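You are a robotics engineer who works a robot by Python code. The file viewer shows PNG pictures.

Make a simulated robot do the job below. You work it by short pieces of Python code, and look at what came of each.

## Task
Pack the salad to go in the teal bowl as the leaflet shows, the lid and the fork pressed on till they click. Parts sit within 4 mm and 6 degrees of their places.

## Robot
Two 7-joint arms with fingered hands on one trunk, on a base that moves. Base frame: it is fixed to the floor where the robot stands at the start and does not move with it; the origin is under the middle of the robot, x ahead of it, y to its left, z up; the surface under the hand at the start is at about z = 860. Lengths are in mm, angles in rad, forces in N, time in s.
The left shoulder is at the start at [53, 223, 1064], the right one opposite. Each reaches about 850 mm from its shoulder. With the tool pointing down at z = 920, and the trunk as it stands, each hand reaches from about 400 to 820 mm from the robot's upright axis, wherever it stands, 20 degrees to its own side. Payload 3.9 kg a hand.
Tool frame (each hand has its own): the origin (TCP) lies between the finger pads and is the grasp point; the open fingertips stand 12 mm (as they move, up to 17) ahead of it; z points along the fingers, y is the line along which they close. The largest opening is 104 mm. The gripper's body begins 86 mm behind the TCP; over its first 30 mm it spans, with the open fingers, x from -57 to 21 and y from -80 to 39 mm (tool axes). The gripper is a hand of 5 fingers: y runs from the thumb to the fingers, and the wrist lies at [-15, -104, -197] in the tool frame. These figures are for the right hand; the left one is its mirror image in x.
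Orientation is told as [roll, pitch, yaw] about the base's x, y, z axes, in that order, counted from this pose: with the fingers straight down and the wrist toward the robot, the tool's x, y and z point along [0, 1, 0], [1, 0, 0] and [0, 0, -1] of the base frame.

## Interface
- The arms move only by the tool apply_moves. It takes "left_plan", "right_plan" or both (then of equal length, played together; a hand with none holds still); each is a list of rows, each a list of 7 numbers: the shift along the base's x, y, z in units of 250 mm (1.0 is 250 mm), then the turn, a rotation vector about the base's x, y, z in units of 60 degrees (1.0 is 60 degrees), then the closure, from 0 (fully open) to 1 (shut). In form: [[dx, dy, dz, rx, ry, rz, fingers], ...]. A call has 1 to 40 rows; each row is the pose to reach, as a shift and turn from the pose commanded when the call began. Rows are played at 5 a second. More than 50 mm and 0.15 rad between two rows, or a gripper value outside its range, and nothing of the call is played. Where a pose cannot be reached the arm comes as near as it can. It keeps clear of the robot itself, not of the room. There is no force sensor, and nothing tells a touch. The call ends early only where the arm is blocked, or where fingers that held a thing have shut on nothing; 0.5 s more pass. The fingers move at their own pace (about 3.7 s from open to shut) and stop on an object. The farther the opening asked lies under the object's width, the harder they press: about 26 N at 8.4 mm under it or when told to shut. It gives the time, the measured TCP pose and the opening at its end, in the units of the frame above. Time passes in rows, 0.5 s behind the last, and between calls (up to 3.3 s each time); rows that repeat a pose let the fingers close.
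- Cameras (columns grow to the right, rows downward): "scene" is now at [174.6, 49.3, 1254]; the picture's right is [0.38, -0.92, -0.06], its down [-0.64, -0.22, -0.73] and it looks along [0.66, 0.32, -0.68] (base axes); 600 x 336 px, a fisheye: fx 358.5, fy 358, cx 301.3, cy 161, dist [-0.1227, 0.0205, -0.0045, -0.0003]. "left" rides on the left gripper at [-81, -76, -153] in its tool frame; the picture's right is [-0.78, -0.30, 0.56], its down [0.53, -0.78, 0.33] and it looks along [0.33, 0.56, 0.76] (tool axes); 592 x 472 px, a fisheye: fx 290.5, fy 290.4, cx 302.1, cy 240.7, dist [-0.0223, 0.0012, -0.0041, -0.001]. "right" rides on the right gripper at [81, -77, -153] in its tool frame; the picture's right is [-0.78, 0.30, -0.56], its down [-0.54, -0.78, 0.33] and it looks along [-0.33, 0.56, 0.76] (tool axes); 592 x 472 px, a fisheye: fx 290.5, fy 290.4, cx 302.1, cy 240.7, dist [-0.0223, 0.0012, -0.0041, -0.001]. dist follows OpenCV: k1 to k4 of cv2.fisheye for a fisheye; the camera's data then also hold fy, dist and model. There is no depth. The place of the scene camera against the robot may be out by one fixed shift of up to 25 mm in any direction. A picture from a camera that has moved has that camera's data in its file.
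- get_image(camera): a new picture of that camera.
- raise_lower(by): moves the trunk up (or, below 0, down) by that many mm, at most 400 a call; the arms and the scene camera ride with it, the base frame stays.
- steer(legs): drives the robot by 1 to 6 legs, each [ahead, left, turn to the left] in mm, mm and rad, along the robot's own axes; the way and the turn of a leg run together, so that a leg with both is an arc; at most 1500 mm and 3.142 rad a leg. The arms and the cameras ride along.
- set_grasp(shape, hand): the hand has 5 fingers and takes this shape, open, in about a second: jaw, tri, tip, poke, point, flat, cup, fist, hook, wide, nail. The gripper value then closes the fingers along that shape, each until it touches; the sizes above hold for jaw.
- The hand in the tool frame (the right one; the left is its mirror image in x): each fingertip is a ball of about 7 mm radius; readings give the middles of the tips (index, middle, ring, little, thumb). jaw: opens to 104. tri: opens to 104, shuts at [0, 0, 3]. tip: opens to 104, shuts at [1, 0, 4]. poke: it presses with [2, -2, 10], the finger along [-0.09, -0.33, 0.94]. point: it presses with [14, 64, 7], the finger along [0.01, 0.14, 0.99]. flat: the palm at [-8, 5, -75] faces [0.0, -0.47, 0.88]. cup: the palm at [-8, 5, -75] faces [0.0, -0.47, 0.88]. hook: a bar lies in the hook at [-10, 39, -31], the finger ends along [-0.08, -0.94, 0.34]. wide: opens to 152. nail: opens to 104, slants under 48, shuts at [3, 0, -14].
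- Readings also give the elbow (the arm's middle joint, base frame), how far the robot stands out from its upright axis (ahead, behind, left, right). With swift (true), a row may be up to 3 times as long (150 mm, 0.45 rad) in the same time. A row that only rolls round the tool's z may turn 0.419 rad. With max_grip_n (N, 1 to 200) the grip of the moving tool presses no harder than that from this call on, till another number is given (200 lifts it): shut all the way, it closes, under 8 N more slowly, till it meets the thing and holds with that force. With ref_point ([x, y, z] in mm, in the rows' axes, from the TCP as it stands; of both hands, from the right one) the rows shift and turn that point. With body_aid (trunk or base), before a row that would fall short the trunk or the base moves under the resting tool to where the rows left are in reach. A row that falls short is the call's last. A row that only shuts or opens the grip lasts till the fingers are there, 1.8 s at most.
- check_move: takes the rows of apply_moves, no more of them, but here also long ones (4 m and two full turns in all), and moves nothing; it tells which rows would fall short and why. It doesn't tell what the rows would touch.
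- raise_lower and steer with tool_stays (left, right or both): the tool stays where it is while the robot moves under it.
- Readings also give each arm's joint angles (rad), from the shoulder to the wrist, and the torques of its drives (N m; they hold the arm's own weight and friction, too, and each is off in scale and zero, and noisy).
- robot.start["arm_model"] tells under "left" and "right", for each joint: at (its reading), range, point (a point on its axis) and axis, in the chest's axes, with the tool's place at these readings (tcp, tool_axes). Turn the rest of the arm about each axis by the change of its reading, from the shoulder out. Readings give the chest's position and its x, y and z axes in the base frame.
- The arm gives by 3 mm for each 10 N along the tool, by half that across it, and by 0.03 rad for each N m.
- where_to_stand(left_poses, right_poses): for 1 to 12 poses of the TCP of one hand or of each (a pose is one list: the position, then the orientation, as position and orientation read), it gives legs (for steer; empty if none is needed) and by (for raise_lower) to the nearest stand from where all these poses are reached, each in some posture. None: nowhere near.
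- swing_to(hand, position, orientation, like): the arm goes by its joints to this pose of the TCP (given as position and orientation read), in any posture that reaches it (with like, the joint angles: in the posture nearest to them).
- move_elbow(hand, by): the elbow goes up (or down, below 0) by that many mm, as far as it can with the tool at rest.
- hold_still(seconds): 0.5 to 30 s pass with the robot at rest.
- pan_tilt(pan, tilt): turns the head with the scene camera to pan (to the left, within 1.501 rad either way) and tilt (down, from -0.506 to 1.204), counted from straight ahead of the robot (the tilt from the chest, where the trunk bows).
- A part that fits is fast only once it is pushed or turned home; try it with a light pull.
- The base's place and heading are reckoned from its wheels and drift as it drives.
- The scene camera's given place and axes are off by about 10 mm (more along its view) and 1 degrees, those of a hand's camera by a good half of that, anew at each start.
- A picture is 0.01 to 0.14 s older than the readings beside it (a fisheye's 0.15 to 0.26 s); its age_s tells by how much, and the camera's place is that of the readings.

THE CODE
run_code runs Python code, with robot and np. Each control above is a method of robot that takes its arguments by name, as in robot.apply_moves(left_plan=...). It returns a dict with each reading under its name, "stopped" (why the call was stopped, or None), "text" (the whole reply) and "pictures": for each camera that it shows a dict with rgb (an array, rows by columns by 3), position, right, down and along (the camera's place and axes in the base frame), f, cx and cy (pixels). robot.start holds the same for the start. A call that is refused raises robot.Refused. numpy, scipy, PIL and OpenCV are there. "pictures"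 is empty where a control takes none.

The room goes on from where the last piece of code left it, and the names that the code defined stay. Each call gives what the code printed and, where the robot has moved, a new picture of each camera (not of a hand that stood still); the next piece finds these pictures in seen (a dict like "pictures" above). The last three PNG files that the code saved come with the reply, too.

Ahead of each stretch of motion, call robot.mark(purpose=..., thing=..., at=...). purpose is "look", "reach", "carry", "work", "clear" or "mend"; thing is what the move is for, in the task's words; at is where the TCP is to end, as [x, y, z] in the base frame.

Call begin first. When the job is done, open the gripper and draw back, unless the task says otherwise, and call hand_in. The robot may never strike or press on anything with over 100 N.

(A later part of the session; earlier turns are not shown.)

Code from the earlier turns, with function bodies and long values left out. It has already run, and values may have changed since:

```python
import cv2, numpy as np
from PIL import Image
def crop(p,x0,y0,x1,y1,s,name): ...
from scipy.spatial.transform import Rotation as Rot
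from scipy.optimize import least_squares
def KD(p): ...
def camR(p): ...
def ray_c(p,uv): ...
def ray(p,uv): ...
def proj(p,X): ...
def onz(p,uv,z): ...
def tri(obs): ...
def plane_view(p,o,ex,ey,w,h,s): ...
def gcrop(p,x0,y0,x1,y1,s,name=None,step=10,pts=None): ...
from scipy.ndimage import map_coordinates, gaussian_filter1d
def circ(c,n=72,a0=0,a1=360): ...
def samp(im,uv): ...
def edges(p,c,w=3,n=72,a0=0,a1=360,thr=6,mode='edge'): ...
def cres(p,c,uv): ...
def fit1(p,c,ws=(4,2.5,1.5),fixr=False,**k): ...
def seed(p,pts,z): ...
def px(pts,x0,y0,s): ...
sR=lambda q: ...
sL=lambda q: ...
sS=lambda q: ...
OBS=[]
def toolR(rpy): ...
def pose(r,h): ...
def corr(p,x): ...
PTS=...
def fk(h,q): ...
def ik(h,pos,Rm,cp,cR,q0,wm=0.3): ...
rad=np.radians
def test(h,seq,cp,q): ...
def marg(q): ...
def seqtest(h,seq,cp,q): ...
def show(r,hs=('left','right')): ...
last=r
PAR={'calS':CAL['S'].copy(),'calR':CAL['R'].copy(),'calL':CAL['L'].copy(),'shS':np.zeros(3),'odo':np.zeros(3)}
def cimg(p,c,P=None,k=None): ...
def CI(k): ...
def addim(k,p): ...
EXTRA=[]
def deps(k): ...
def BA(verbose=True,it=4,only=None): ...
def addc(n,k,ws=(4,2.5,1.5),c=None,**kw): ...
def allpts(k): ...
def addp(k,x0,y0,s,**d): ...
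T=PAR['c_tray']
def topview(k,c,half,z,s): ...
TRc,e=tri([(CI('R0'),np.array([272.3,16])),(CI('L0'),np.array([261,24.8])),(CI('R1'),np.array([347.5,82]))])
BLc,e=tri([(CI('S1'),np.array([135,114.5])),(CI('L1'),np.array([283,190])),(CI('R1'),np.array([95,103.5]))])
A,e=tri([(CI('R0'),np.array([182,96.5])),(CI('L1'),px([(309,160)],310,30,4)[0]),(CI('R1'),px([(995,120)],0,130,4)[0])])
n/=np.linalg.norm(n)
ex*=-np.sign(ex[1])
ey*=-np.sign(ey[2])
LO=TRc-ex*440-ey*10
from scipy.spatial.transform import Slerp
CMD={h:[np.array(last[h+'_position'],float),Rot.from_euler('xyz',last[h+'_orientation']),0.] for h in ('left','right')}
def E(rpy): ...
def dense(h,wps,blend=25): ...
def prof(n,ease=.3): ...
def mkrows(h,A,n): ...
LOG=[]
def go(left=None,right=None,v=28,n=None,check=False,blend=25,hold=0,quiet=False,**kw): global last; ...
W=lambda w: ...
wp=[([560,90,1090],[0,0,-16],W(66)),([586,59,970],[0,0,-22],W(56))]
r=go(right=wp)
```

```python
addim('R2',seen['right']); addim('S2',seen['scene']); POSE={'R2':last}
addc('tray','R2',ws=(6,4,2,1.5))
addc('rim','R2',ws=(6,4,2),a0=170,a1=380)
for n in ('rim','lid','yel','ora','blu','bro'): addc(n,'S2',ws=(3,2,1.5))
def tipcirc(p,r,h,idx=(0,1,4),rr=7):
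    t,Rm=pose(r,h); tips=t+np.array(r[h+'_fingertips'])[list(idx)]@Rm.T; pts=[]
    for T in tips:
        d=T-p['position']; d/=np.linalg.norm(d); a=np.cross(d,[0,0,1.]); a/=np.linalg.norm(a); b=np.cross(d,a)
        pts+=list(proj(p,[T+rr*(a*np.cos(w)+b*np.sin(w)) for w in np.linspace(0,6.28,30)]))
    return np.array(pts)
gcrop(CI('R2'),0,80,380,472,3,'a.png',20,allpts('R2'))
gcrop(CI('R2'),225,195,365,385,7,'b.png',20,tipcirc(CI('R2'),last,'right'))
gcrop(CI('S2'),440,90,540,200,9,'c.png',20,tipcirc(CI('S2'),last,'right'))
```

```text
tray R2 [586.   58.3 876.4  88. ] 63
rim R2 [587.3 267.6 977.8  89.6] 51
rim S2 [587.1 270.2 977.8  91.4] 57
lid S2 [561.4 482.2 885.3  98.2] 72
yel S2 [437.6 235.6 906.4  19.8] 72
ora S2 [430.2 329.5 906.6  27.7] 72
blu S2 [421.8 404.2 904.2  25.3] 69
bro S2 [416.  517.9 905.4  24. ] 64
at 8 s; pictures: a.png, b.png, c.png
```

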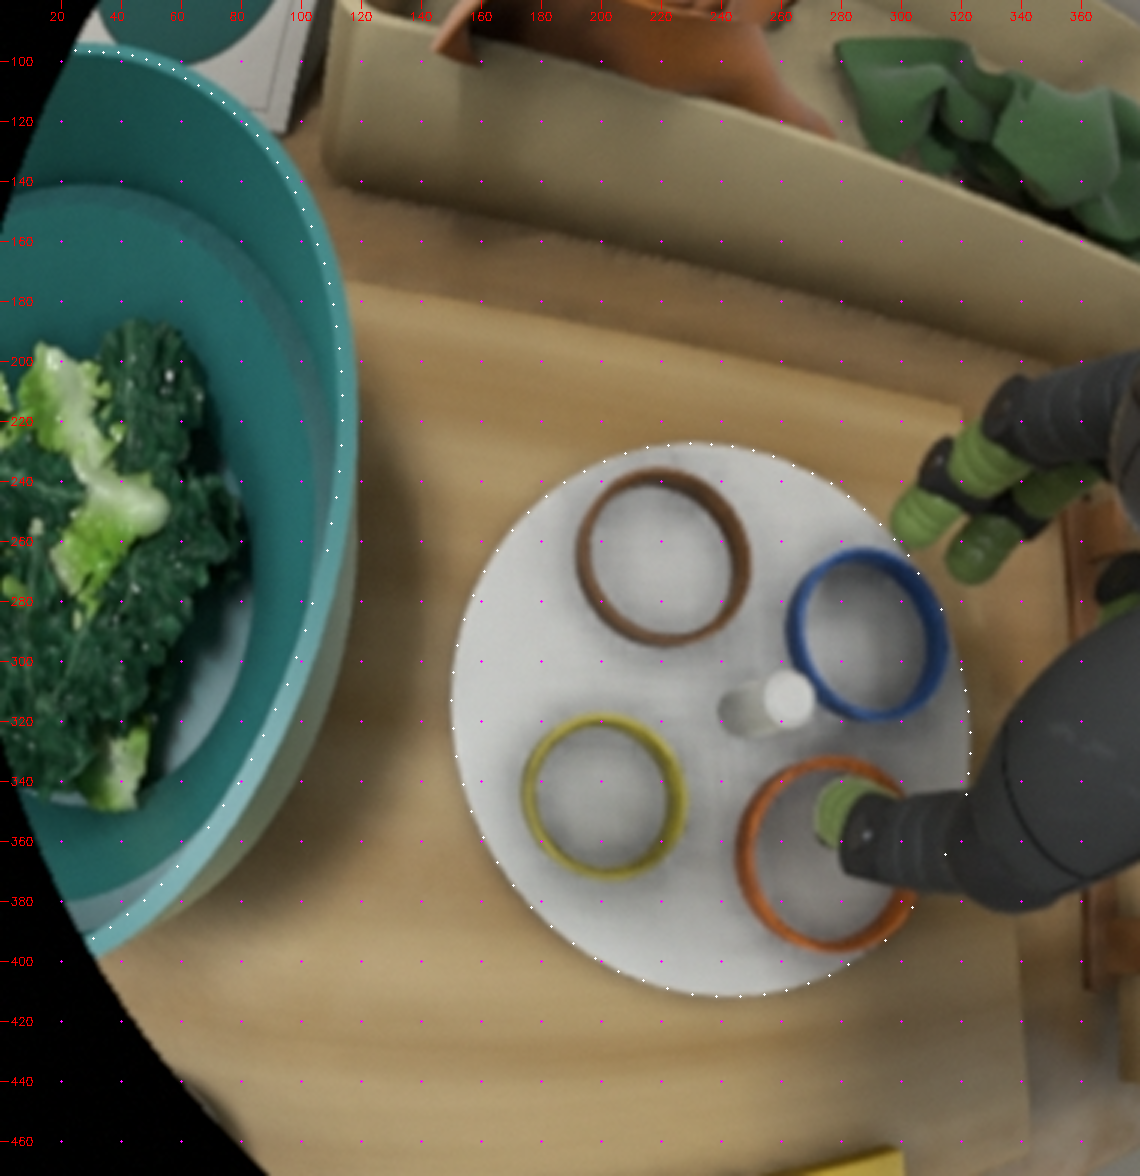

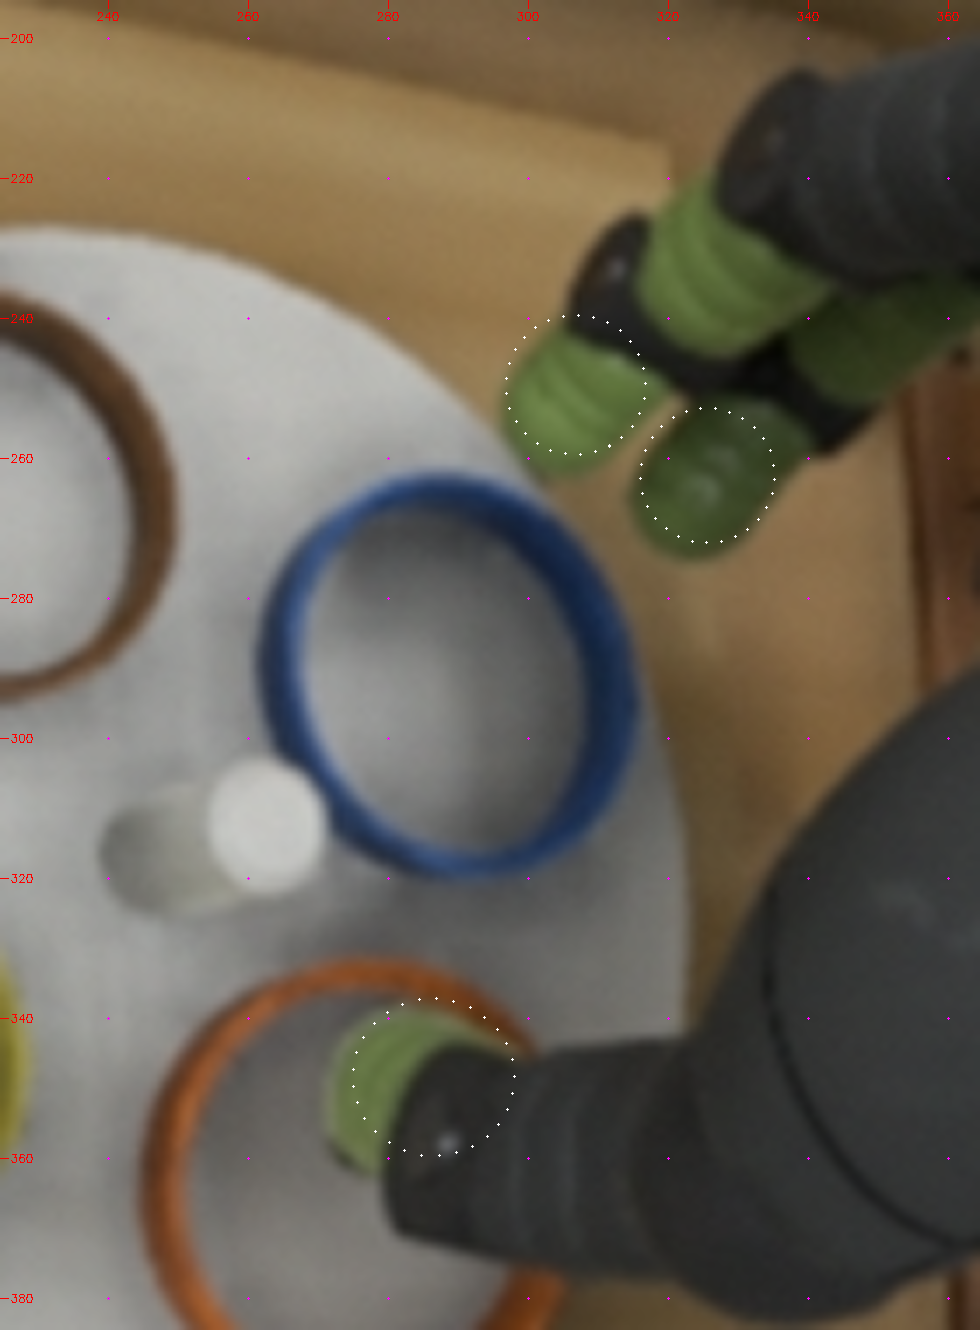

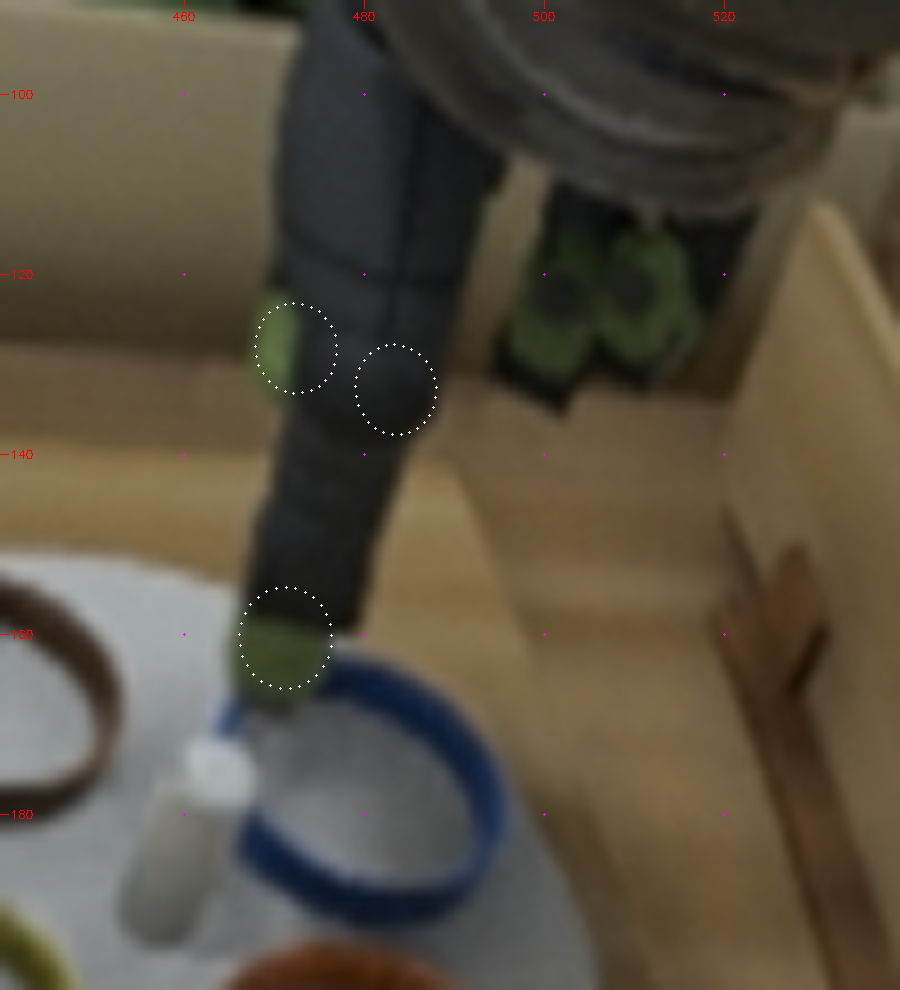

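```python
OBS[:]=[o for o in OBS if o[:2]!=('rim','R2')]
c=np.array([587.3,267.6,977.8,89.6])
addc('rimI','R2',ws=(2,1.5,1.5),c=c+[0,0,0,-1],a0=170,a1=375)
addc('rimO','R2',ws=(2,1.5,1.5),c=c+[0,0,0,2.2],a0=170,a1=375)
EXTRA.append((['c_rim','c_rimI','c_rimO'],lambda P:np.r_[(P['c_rim']-P['c_rimI'])[:3]/.2,(P['c_rim']-P['c_rimO'])[:3]/.2,(P['c_rim'][3]-(P['c_rimI'][3]+P['c_rimO'][3])/2)/.3]))
addp('R2',225,195,7,knob=(266,824),bBR=(670,146)); addp('S2',440,90,9,knob=(220,772),bBR=(455,465))
BA()
gcrop(CI('R2'),0,80,150,410,4,'a.png',20,allpts('R2'))
Image.fromarray(topview('R2',PAR['c_tray'],100,PAR['c_tray'][2]+8,5)).save('b.png')
```

```text
rimI R2 [587.1 267.3 977.8  88.6] 51
rimO R2 [587.1 267.3 977.8  92.3] 49
worst [(('p_bBR', 'L0'), 2.04), (('p_bBR', 'L1'), 1.29), (('p_bBR', 'R2'), 1.2), (('p_knob', 'S2'), 1.2), (('p_bBR', 'R0'), 0.97)]
calS [-2.5 -4.9 15.5  1.3 -8.4  3.6] +- [3.8 5.7 5.8 1.6 2.7 2.6]
calR [-1.6 -2.1  0.7  0.   3.8  0.6] +- [2.1 1.9 2.7 2.3 2.  2.9]
calL [ 1.4  0.6 -3.7  0.3 -0.9  4.8] +- [2.2 2.  2.7 2.6 2.1 2.8]
shS [4.7 8.2 2.8] +- [4.3 3.9 7.2]
odo [-0.9 -4.2  3.9] +- [0.9 1.1 1.3]
c_rim [588.7 269.6 975.3  92.2] +- [2.2 2.1 2.9 0.3]
c_lid [562.5 482.5 882.4  98.7] +- [2.5 2.3 3.1 0.3]
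c_tray [586.9  57.4 873.6  89.1] +- [2.2 2.1 3.1 0.3]
c_yel [437.9 234.7 903.7  19.8] +- [2.  1.9 3.  0.1]
c_ora [430.5 329.2 903.8  27.8] +- [2.1 2.  3.  0.1]
c_blu [422.2 404.4 901.5  25.4] +- [2.2 2.  3.1 0.1]
c_bro [416.7 518.8 902.6  24. ] +- [2.4 2.2 3.1 0.1]
p_bBR [720.7 -37.8 868.5] +- [2.8 2.5 3.3]
p_bFR [417.3 -61.8 866.8] +- [2.2 2.2 3.6]
p_cBL [570.4 505.1 889.2] +- [2.7 2.5 3.3]
p_cBR [573.7 461.3 889.3] +- [2.6 2.4 3.3]
p_cFL [551.6 503.5 889. ] +- [2.7 2.4 3.3]
p_cFR [555.1 460.  888.6] +- [2.6 2.3 3.3]
p_fend [430.6   3.3 877.7] +- [2.1 2.  3.3]
p_fneck [421.6 112.7 878.5] +- [2.  1.9 3.3]
p_ftip [418.2 151.7 871.8] +- [2.1 1.9 3.4]
p_knob [587.2  57.3 907.1] +- [2.2 2.1 3.1]
p_bFL [365.8 571.1 869.1] +- [2.5 2.5 3.6]
c_rimI [588.7 269.5 975.3  90.4] +- [2.2 2.1 2.9 0.4]
c_rimO [588.7 269.5 975.3  94.1] +- [2.2 2.1 2.9 0.4]
at 8 s; pictures: a.png, b.png
```

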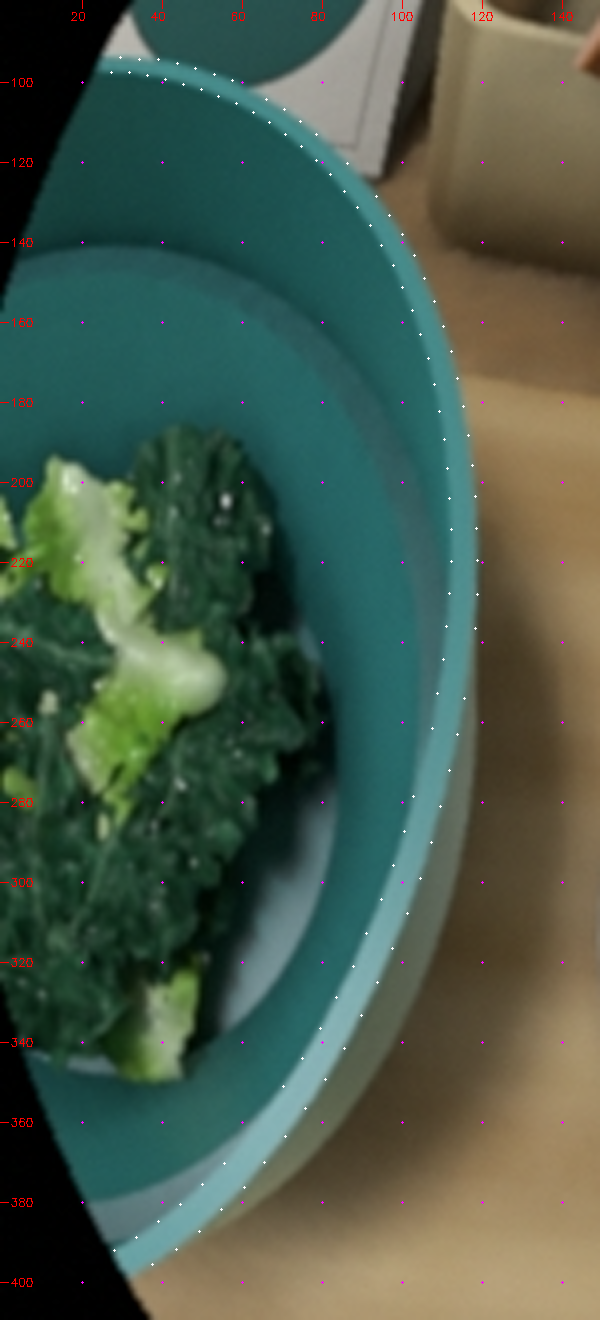

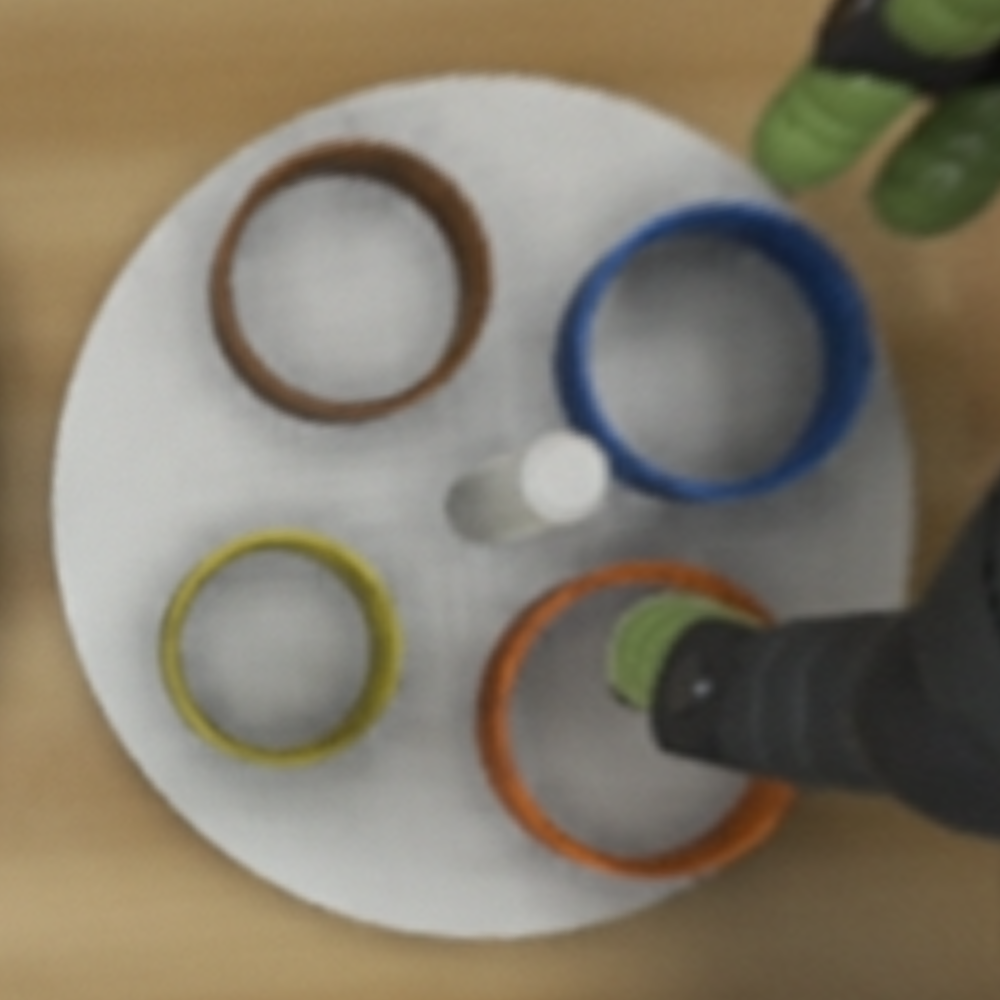

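```python
def sync(h,a=1.):
    CMD[h][0]=CMD[h][0]+a*(np.array(last[h+'_position'])-CMD[h][0])
    CMD[h][1]=Rot.from_rotvec(a*(Rot.from_euler('xyz',last[h+'_orientation'])*CMD[h][1].inv()).as_rotvec())*CMD[h][1]
sync('right',.7)
r=go(right=[([587.2,57.5,900.5],[0,0,-22],W(34))],v=16)
```

```text
t 9.4 stopped None base [35.5, 190.5, 0.006] chest [52.8, 192.2, 1069.9]
right [586.4, 57.3, 902.7] [  0.1  -0.1 -22.3] w 34.2 tri 
  q [1.997, 0.585, -1.805, 1.861, -2.021, 1.496, -1.44] el [365.3, -196.6, 1139.4] 
  tq [14.96, -1.34, 7.55, -0.63, -0.83, 0.05, 0.04] 
  tips [[7.8, 24.2, 3.6], [-9.2, 23.6, 4.0], [-25.2, -7.1, -55.9], [-36.0, -8.2, -61.0], [-0.2, -24.1, 2.9]]
  meas-cmd right [-0.8 -0.2  2.2] [ 0.03 -0.07 -0.35]
at 9 s; pictures: scene, right
```

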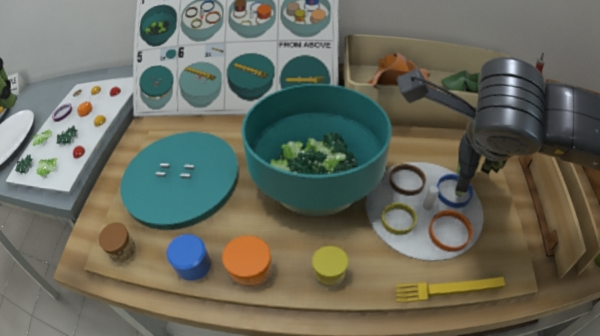

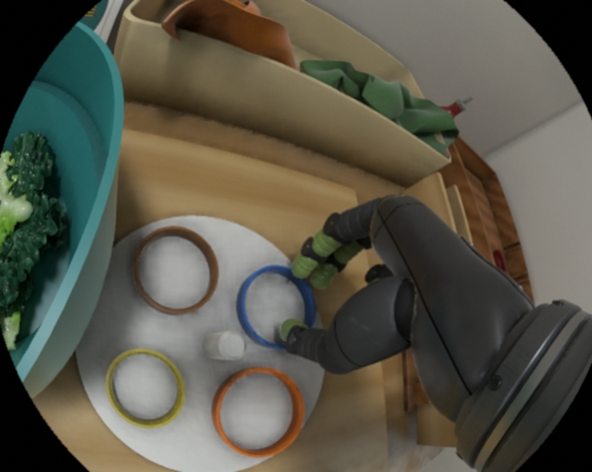

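```python
def pic(c):
    r=robot.get_image(camera=c); return r['pictures'][c],r
pr,r1=pic('right'); ps,r2=pic('scene'); print(r1['text'][:900]); print(np.abs(pr['rgb'].astype(int)-seen['right']['rgb']).mean(), pr['position'],seen['right']['position'])
addim('R3',pr); addim('S3',ps)
c=seed(CI('R3'),[(76,350),(200,215),(324,380),(130,448)],873.6)
addc('tray2','R3',c=c,ws=(5,3,2,1.5)); addc('tray2','S3',ws=(3,2,1.5))
addc('rimI','R3',ws=(3,2,1.5),a0=190,a1=365); addc('rimO','R3',ws=(3,2,1.5),a0=190,a1=365)
for n in ('rim','lid','yel','ora','blu','bro'): addc(n,'S3',ws=(3,2,1.5))
gcrop(CI('R3'),0,0,400,472,3,'a.png',20,allpts('R3'))
Image.fromarray(topview('R3',PAR['c_tray2'],100,PAR['c_tray'][2]+8,5)).save('b.png')
```

```text
taken
4.560346760955871 [ 546.5  162.1 1055.1] [ 546.5  162.1 1055.1]
tray2 R3 [554.5 108.6 873.6  89.1] 44
tray2 S3 [554.5 108.2 873.6  88.9] 53
rimI R3 [588.3 270.5 975.3  90.5] 42
rimO R3 [588.3 270.6 975.3  94.2] 43
rim S3 [588.6 270.1 975.3  92.1] 58
lid S3 [562.5 483.2 882.4  98.8] 72
yel S3 [437.9 235.3 903.7  19.9] 72
ora S3 [430.5 329.8 903.8  27.9] 72
blu S3 [422.1 404.9 901.5  25.4] 70
bro S3 [416.5 519.4 902.6  24.1] 64
at 9 s; pictures: a.png, b.png
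```

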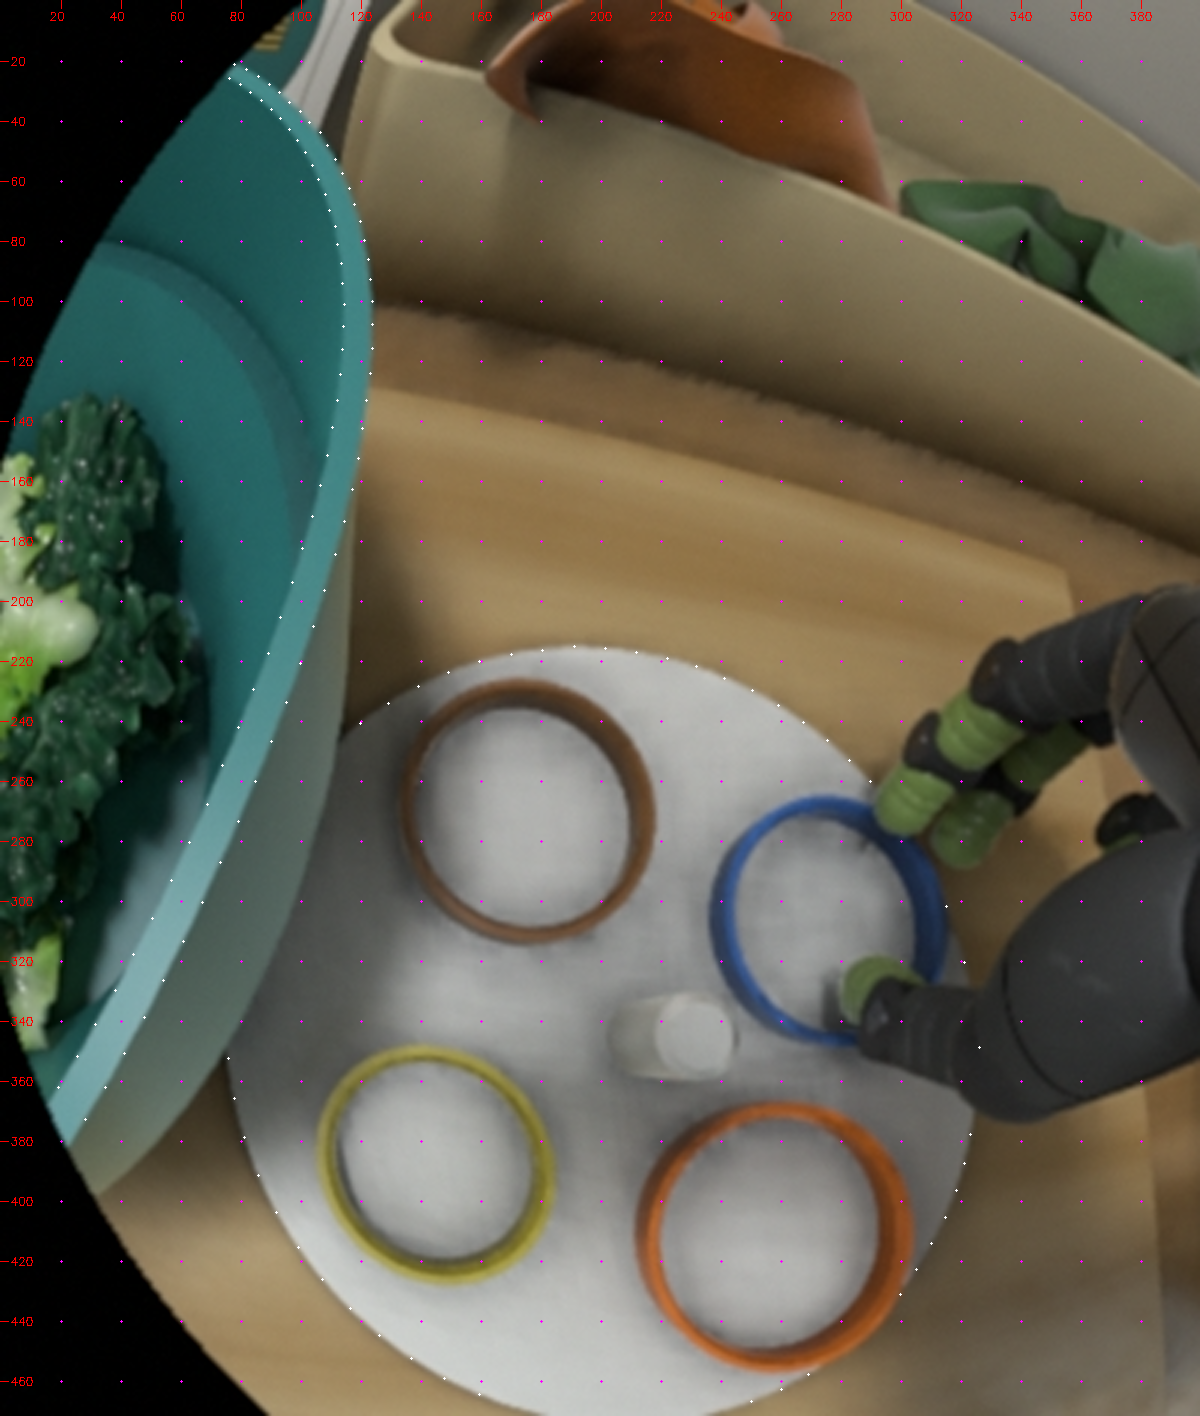

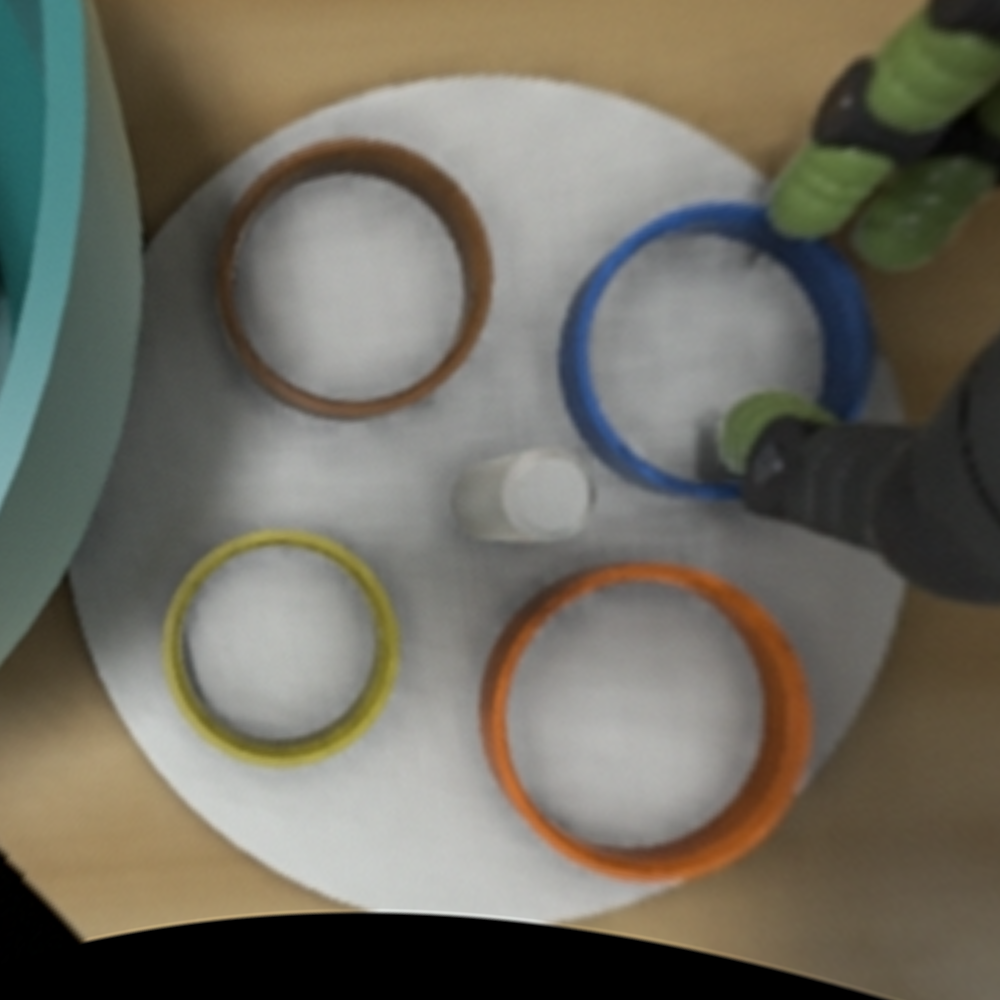

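```python
EXTRA.append((['c_tray','c_tray2'],lambda P:(P['c_tray']-P['c_tray2'])[2:]/[.1,.15]))
addp('R3',0,0,3,bBR=(1066,571),knob2=(697,1035))
PAR['p_knob2']=np.r_[PAR['c_tray2'][:2],907]
EXTRA.append((['p_knob','p_knob2','c_tray','c_tray2'],lambda P:np.r_[(P['p_knob2']-P['c_tray2'][:3])[:2]/.2,(P['p_knob']-P['c_tray'][:3])[:2]/.2,(P['p_knob'][2]-P['p_knob2'][2])/.1]))
PTS[:]=[o for o in PTS if o[:2] not in (('bBR','L0'),('bBR','L1'))]
BA(only=['cal','c_','knob'])
K=PAR['c_tray2'][:2].copy(); tx=toolR(rad([0,0,-22]))[:2,0]
robot.mark(purpose='mend',thing='the tray',at=[float(K[0]),float(K[1]),901.])
sync('right',.5)
r=go(right=[([*(K-tx*32),905],None,W(46)),([*K,901],[0,0,-22],W(38))],v=14,blend=15)
```

```text
worst [(('p_bBR', 'R0'), 1.24), (('p_knob', 'S2'), 1.18), (('p_fend', 'R1'), 0.91), (('p_fneck', 'S1'), 0.86), (('p_bFR', 'S0'), 0.81)]
calS [-2.5 -4.9 15.6  1.9 -8.4  3.4] +- [3.7 5.7 5.7 1.4 2.6 2.5]
calR [-2.1 -2.4  0.8  0.9  3.8  0.8] +- [2.  1.8 2.6 2.1 1.9 2.8]
calL [ 0.9  0.3 -3.3 -0.5 -1.   5.3] +- [2.1 2.  2.7 2.5 2.  2.7]
c_rim [588.9 270.3 975.3  92.2] +- [2.1 2.  2.8 0.2]
c_lid [562.8 483.2 882.5  98.7] +- [2.4 2.2 2.9 0.3]
c_tray [587.3  58.3 873.4  89. ] +- [2.  2.  2.9 0.2]
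c_yel [438.2 235.5 903.6  19.8] +- [1.9 1.8 2.9 0.1]
c_ora [430.8 330.  903.9  27.8] +- [2.  1.9 2.9 0.1]
c_blu [422.5 405.1 901.4  25.4] +- [2.1 1.9 2.9 0.1]
c_bro [417.  519.5 902.5  24. ] +- [2.3 2.  3.  0.1]
p_knob [587.3  58.3 907.2] +- [2.  2.  2.9]
c_rimI [588.9 270.3 975.3  90.4] +- [2.1 2.  2.8 0.3]
c_rimO [588.9 270.3 975.3  94. ] +- [2.1 2.  2.8 0.3]
c_tray2 [555.3 108.5 873.4  89.1] +- [1.9 1.9 2.9 0.3]
p_knob2 [555.4 108.5 907.2] +- [1.9 1.9 2.9]
t 11.1 stopped None base [35.5, 190.5, 0.006] chest [51.8, 192.6, 1067.7]
right [554.7, 108.1, 900.9] [  0.2   0.2 -21.8] w 38.2 tri 
  q [2.011, 0.468, -1.791, 1.915, -1.983, 1.562, -1.297] el [381.8, -159.9, 1145.1] 
  tq [14.7, -0.24, 7.61, -1.02, -0.69, 0.04, -0.02] 
  tips [[8.0, 24.6, 3.3], [-9.2, 26.0, 3.6], [-25.2, -7.1, -55.9], [-36.0, -7.9, -62.1], [0.2, -26.2, 3.1]]
  meas-cmd right [-0.6 -0.4 -0.1] [0.22 0.1  0.23]
at 11 s; pictures: scene, right
```

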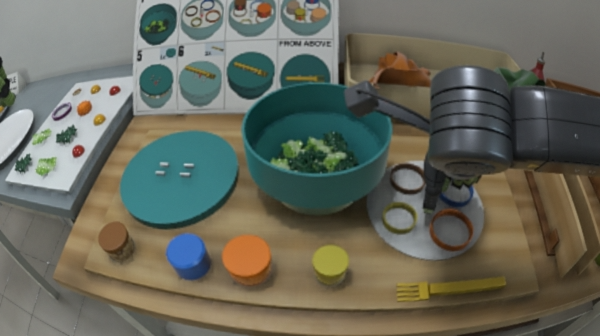

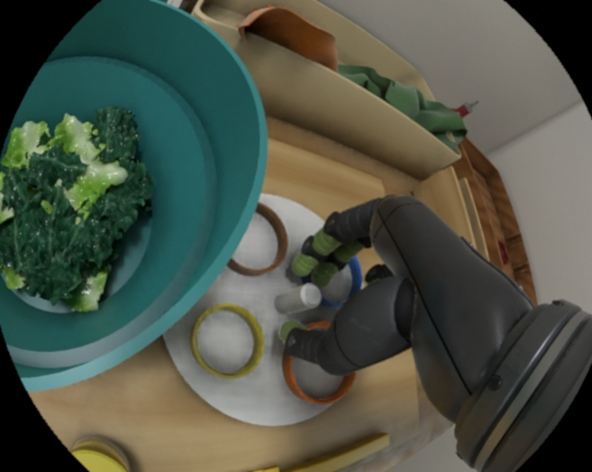

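```python
pr,_=pic('right'); addim('R4',pr); POSE['R4']=last
addc('tray2','R4',ws=(3,2,1.5)); addc('rimI','R4',ws=(4,2,1.5)); addc('rimO','R4',ws=(4,2,1.5))
BA(only=['calR','c_rim','tray2'])
c=PAR['c_rimI'].copy()
for uv in [(100,57),(215,180),(40,366)]:
    d=ray(CI('R4'),uv)[0]; o=CI('R4')['position']; zs=np.arange(900,975,.25); rr=np.array([np.linalg.norm((o+d*(z-o[2])/d[2])[:2]-c[:2]) for z in zs]); print(uv,zs[np.where(np.diff(np.sign(rr-c[3])))[0]])
gcrop(CI('R4'),0,0,400,472,3,'a.png',20,allpts('R4'))
def grip(h,g,n=1,**kw):
    global last
    r=robot.apply_moves(**{h+'_plan':[[0,0,0,0,0,0,float(g)]]*n},**kw); CMD[h][2]=float(g); last=r; show(r,[h]); return r
robot.mark(purpose='reach',thing='the tray',at=[555,108,901])
r=grip('right',1,n=2,max_grip_n=14)
```

```text
tray2 R4 [556.  108.1 873.4  89.2] 33
rimI R4 [589.5 270.3 975.3  91.6] 30
rimO R4 [589.5 270.6 975.3  95.4] 29
worst [(('p_bBR', 'R0'), 1.3), (('p_knob', 'S2'), 1.17), (('p_fend', 'R1'), 0.91), (('p_fneck', 'S1'), 0.85), (('p_bFR', 'S0'), 0.8)]
calR [-2.2 -1.9  0.2  1.1  3.8  0.5] +- [2.  1.7 2.6 2.1 1.8 2.7]
c_rim [587.8 270.3 976.1  92. ] +- [1.9 2.  2.8 0.2]
c_rimI [587.8 270.2 976.1  90.2] +- [1.9 2.  2.8 0.3]
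c_rimO [587.8 270.3 976.1  93.9] +- [1.9 2.  2.8 0.3]
c_tray2 [554.8 108.8 873.9  89. ] +- [1.8 1.9 2.8 0.2]
(100, 57) [926.]
(215, 180) [923.25]
(40, 366) [923.]
t 13.5 stopped None base [35.5, 190.5, 0.006] chest [52.0, 192.8, 1067.7]
right [554.6, 108.2, 900.6] [  0.2   0.2 -21.8] w 8.5 tri 
  q [2.011, 0.468, -1.791, 1.916, -1.983, 1.562, -1.295] el [384.3, -160.5, 1146.8] 
  tq [15.44, -0.06, 7.46, -0.99, -0.8, 0.17, 0.01] 
  tips [[9.5, 11.1, 4.5], [-9.1, 8.2, 2.6], [-25.4, -7.3, -62.1], [-36.3, -7.3, -67.9], [1.5, -13.2, 1.8]]
at 13 s; pictures: scene, right, a.png
```

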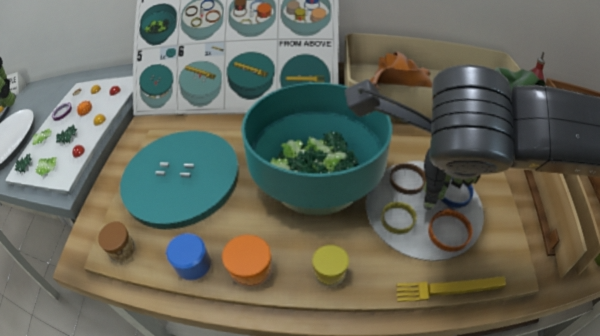

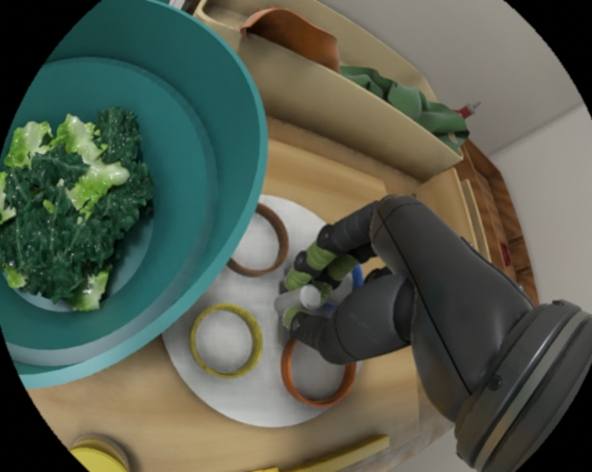

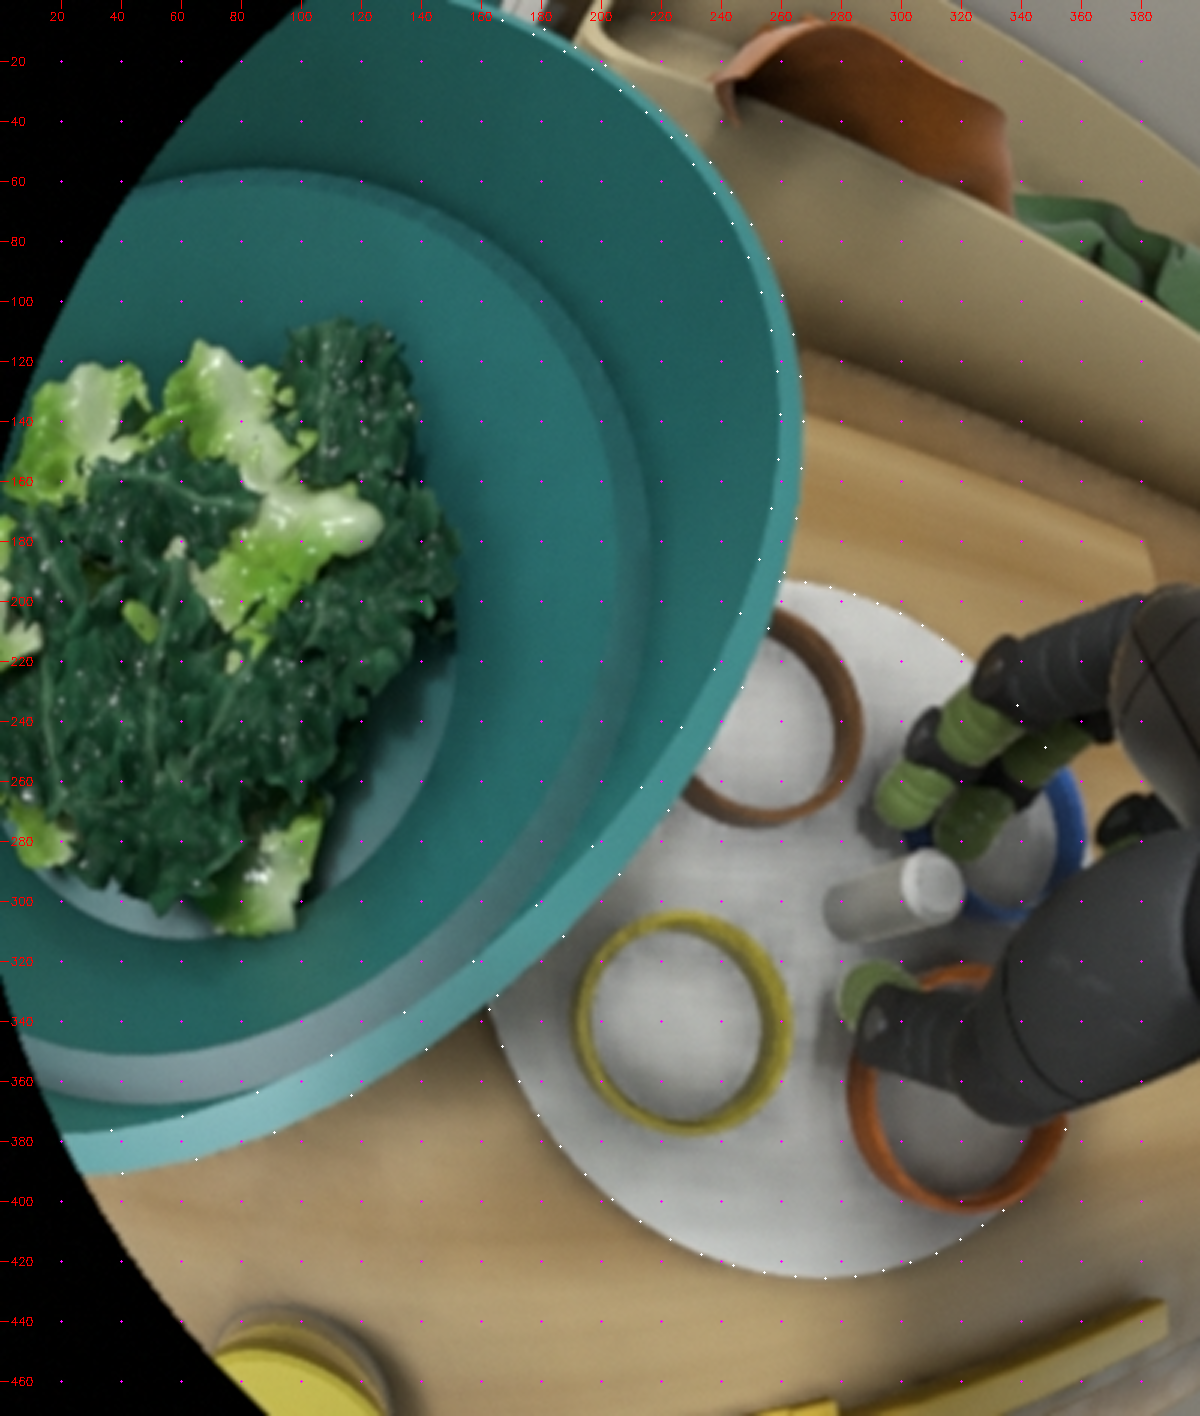

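```python
Rg,_=pic('right'); Pg=last
robot.mark(purpose='carry',thing='the tray',at=[588,270,955])
wp=[([550,72,912],[0,0,-22]),([548,62,975],[0,0,-12]),([552,75,1035],[0,0,2]),([578,210,1040],[0,0,28]),([588.5,270.5,1024],[0,0,38.4])]
t=go(right=wp,check=True,v=22,blend=20)
if 'every row is in reach' in t: r=go(right=wp,v=22,blend=20)
```

```text
19 rows: every row is in reach
right fingertips at the last pose, as now bent (base frame): [[591.0, 284.0, 1020.0], [599.0, 268.0, 1021.0], [598.0, 246.0, 1086.0], [605.0, 238.0, 1092.0], [577.0, 263.0, 1022.0]]
t 17.8 stopped None base [35.5, 190.5, 0.006] chest [53.7, 193.4, 1070.2]
right [590.6, 271.0, 1023.1] [ 0.2 -0.1 38.3] w 8.5 tri 
  q [2.035, 0.225, -1.513, 1.422, -1.637, 1.19, -2.532] el [397.4, -83.3, 1164.2] 
  tq [17.22, 1.18, 8.19, -1.1, -0.57, -0.79, 0.11] 
  tips [[8.8, 10.0, 3.4], [-9.0, 8.0, 3.9], [-25.6, -3.6, -66.4], [-36.3, -5.3, -70.8], [1.3, -12.2, 1.2]]
  meas-cmd right [ 2.1  0.5 -0.9] [ 0.25  0.05 -0.07]
at 18 s; pictures: scene, right
```

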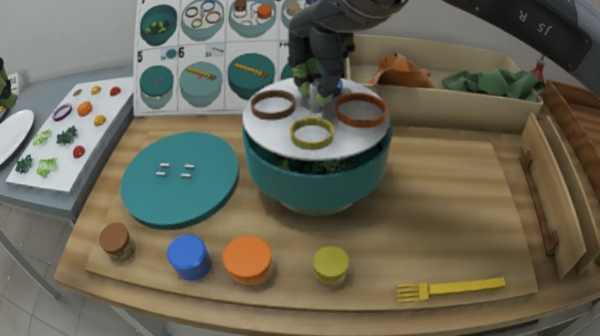

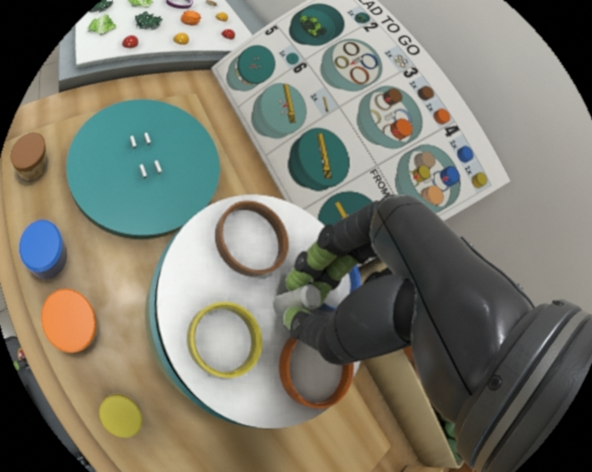

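```python
def avgpic(c,n=3):
    ps=[pic(c)[0] for _ in range(n)]; p=dict(ps[-1]); p['rgb']=np.mean([q['rgb'] for q in ps],0).round().astype(np.uint8); return p
def snap(i,cams='SRL'):
    for c in cams: addim(c+str(i),avgpic({'S':'scene','R':'right','L':'left'}[c])); POSE[c+str(i)]=last
snap(5)
for k in ('R5','S5','L5'):
    for n in ('lid','yel','ora','blu','bro'): addc(n,k,ws=(3,2,1.5))
addc('rim','S5',ws=(2,1.5),a0=110,a1=260); addc('rim','L5',ws=(2,1.5),a0=80,a1=220)
BA(only=['cal','c_'])
def circ3(x,r,n=90):
    a=np.linspace(0,2*np.pi,n,endpoint=False); return x[:3]+Rot.from_rotvec([x[3]/57.3,x[4]/57.3,0]).apply(np.c_[r*np.cos(a),r*np.sin(a),0*a])
def edgesX(p,X,w,thr=6,sig=5):
    uv=proj(p,X); t=np.roll(uv,-1,0)-np.roll(uv,1,0); t/=np.linalg.norm(t,axis=1)[:,None]; nr=np.stack([t[:,1],-t[:,0]],1)
    s=np.arange(-w-2,w+2.01,.125); Q=uv[:,None]+s[None,:,None]*nr[:,None]; v=samp(p['rgb'],Q)
    g=np.linalg.norm(gaussian_filter1d(v,sig,axis=1,order=1),axis=2)*8; g[:,np.abs(s)>w]=0; i=g.argmax(1); H,Wd=p['rgb'].shape[:2]
    ok=(g.max(1)>thr)&(np.abs(s[i])<w-.1)&(uv[:,0]>3)&(uv[:,0]<Wd-4)&(uv[:,1]>3)&(uv[:,1]<H-4)
    return Q[np.arange(len(X)),i],nr,ok
def fit3(ks,x,r,ws=(4,2.5,1.5,1.5),thr=8,tilt=1e3,zs=1e3):
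    x=np.array(x,float); ps=[CI(k) for k in ks]; z0=x[2]
    for w in ws:
        ed=[edgesX(p,circ3(x,r),w,thr) for p in ps]
        f=lambda x:np.concatenate([(((proj(p,circ3(x,r))-q)*nr).sum(1))[ok] for p,(q,nr,ok) in zip(ps,ed)]+[x[3:5]/tilt,[(x[2]-z0)/zs]])
        s=least_squares(f,x,loss='cauchy',f_scale=.35); x=s.x
    out={}
    for k,p,(q,nr,ok) in zip(ks,ps,ed):
        e=((proj(p,circ3(x,r))-q)*nr).sum(1); out[k]=q[ok&(abs(e)<.7)]
    print(ks,x.round(2),{k:len(v) for k,v in out.items()}); return x,out
x,o=fit3(['R5'],[589.5,270,996.5,0,0],89.1)
x,o=fit3(['S5','L5'],x,89.1)
x,o=fit3(['R5','S5','L5'],x,89.1)
gcrop(CI('R5'),0,80,400,460,3,'a.png',50,np.vstack([allpts('R5'),o['R5'],proj(CI('R5'),circ(PAR['c_rimO'],30,110,260))]))
gcrop(CI('S5'),230,60,410,220,6,'b.png',50,np.vstack([allpts('S5'),o['S5']]))
Image.fromarray(np.hstack([topview(k,x,100,x[2]+5,4) for k in ('R5','L5')])).save('c.png')
```

```text
lid R5 [563.5 480.1 883.4  98.3] 68
yel R5 [439.3 233.5 904.5  19.7] 70
ora R5 [431.7 327.3 904.7  27.3] 61
blu R5 [424.1 402.3 902.3  25.2] 72
bro R5 [418.1 516.4 903.4  24. ] 64
lid S5 [561.9 483.2 883.4  98.6] 72
yel S5 [437.7 235.6 904.5  19.8] 72
ora S5 [430.1 329.9 904.7  27.8] 71
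blu S5 [421.7 405.  902.3  25.3] 69
bro S5 [416.1 519.2 903.4  24.1] 64
lid L5 [561.7 482.7 883.4  98.4] 71
yel L5 [437.8 235.7 904.5  19.9] 72
ora L5 [430.3 329.8 904.7  27.8] 72
blu L5 [421.8 405.  902.3  25.3] 71
bro L5 [416.9 518.8 903.4  23.9] 57
rim S5 [586.8 270.2 976.1  91. ] 57
rim L5 [588.3 270.5 976.1  92.3] 65
worst [(('p_bBR', 'R0'), 1.33), (('p_knob', 'S2'), 1.14), (('p_fend', 'R1'), 0.96), (('p_fneck', 'S1'), 0.84), (('p_knob', 'R0'), 0.82)]
calS [-3.6 -5.3 17.   1.8 -7.6  4.3] +- [3.5 5.7 5.5 1.2 2.3 2.3]
calR [-2.6 -4.1  2.   0.1  3.9  0.9] +- [1.6 1.1 2.1 1.8 1.6 2.5]
calL [ 0.7 -0.8 -1.8  0.2 -1.3  5.9] +- [1.7 1.3 2.2 2.2 1.7 2.5]
c_rim [590.7 270.4 974.9  92.1] +- [0.9 1.  2.7 0.2]
c_lid [564.7 483.1 882.2  98.6] +- [1.3 1.1 2.8 0.2]
c_tray [589.1  58.4 872.7  89.1] +- [1.  1.  2.7 0.2]
c_yel [440.1 235.8 903.3  19.8] +- [0.8 0.8 2.7 0.1]
c_ora [432.6 330.1 903.8  27.7] +- [0.9 0.8 2.7 0.1]
c_blu [424.7 405.3 900.9  25.4] +- [1.  0.9 2.7 0.1]
c_bro [419.1 519.3 902.5  24. ] +- [1.2 1.  2.7 0.1]
c_rimI [590.6 270.3 974.9  90.4] +- [0.9 1.  2.7 0.3]
c_rimO [590.6 270.4 974.8  94.1] +- [0.9 1.  2.7 0.3]
c_tray2 [557.4 108.7 872.7  89.1] +- [0.9 0.9 2.7 0.2]
['R5'] [589.03 271.13 995.34   0.33   1.96] {'R5': 63}
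['S5', 'L5'] [588.83 271.33 994.68   0.26   1.38] {'S5': 71, 'L5': 75}
['R5', 'S5', 'L5'] [589.02 271.21 994.74   0.19   1.34] {'R5': 62, 'S5': 70, 'L5': 75}
at 18 s; pictures: a.png, b.png, c.png
```

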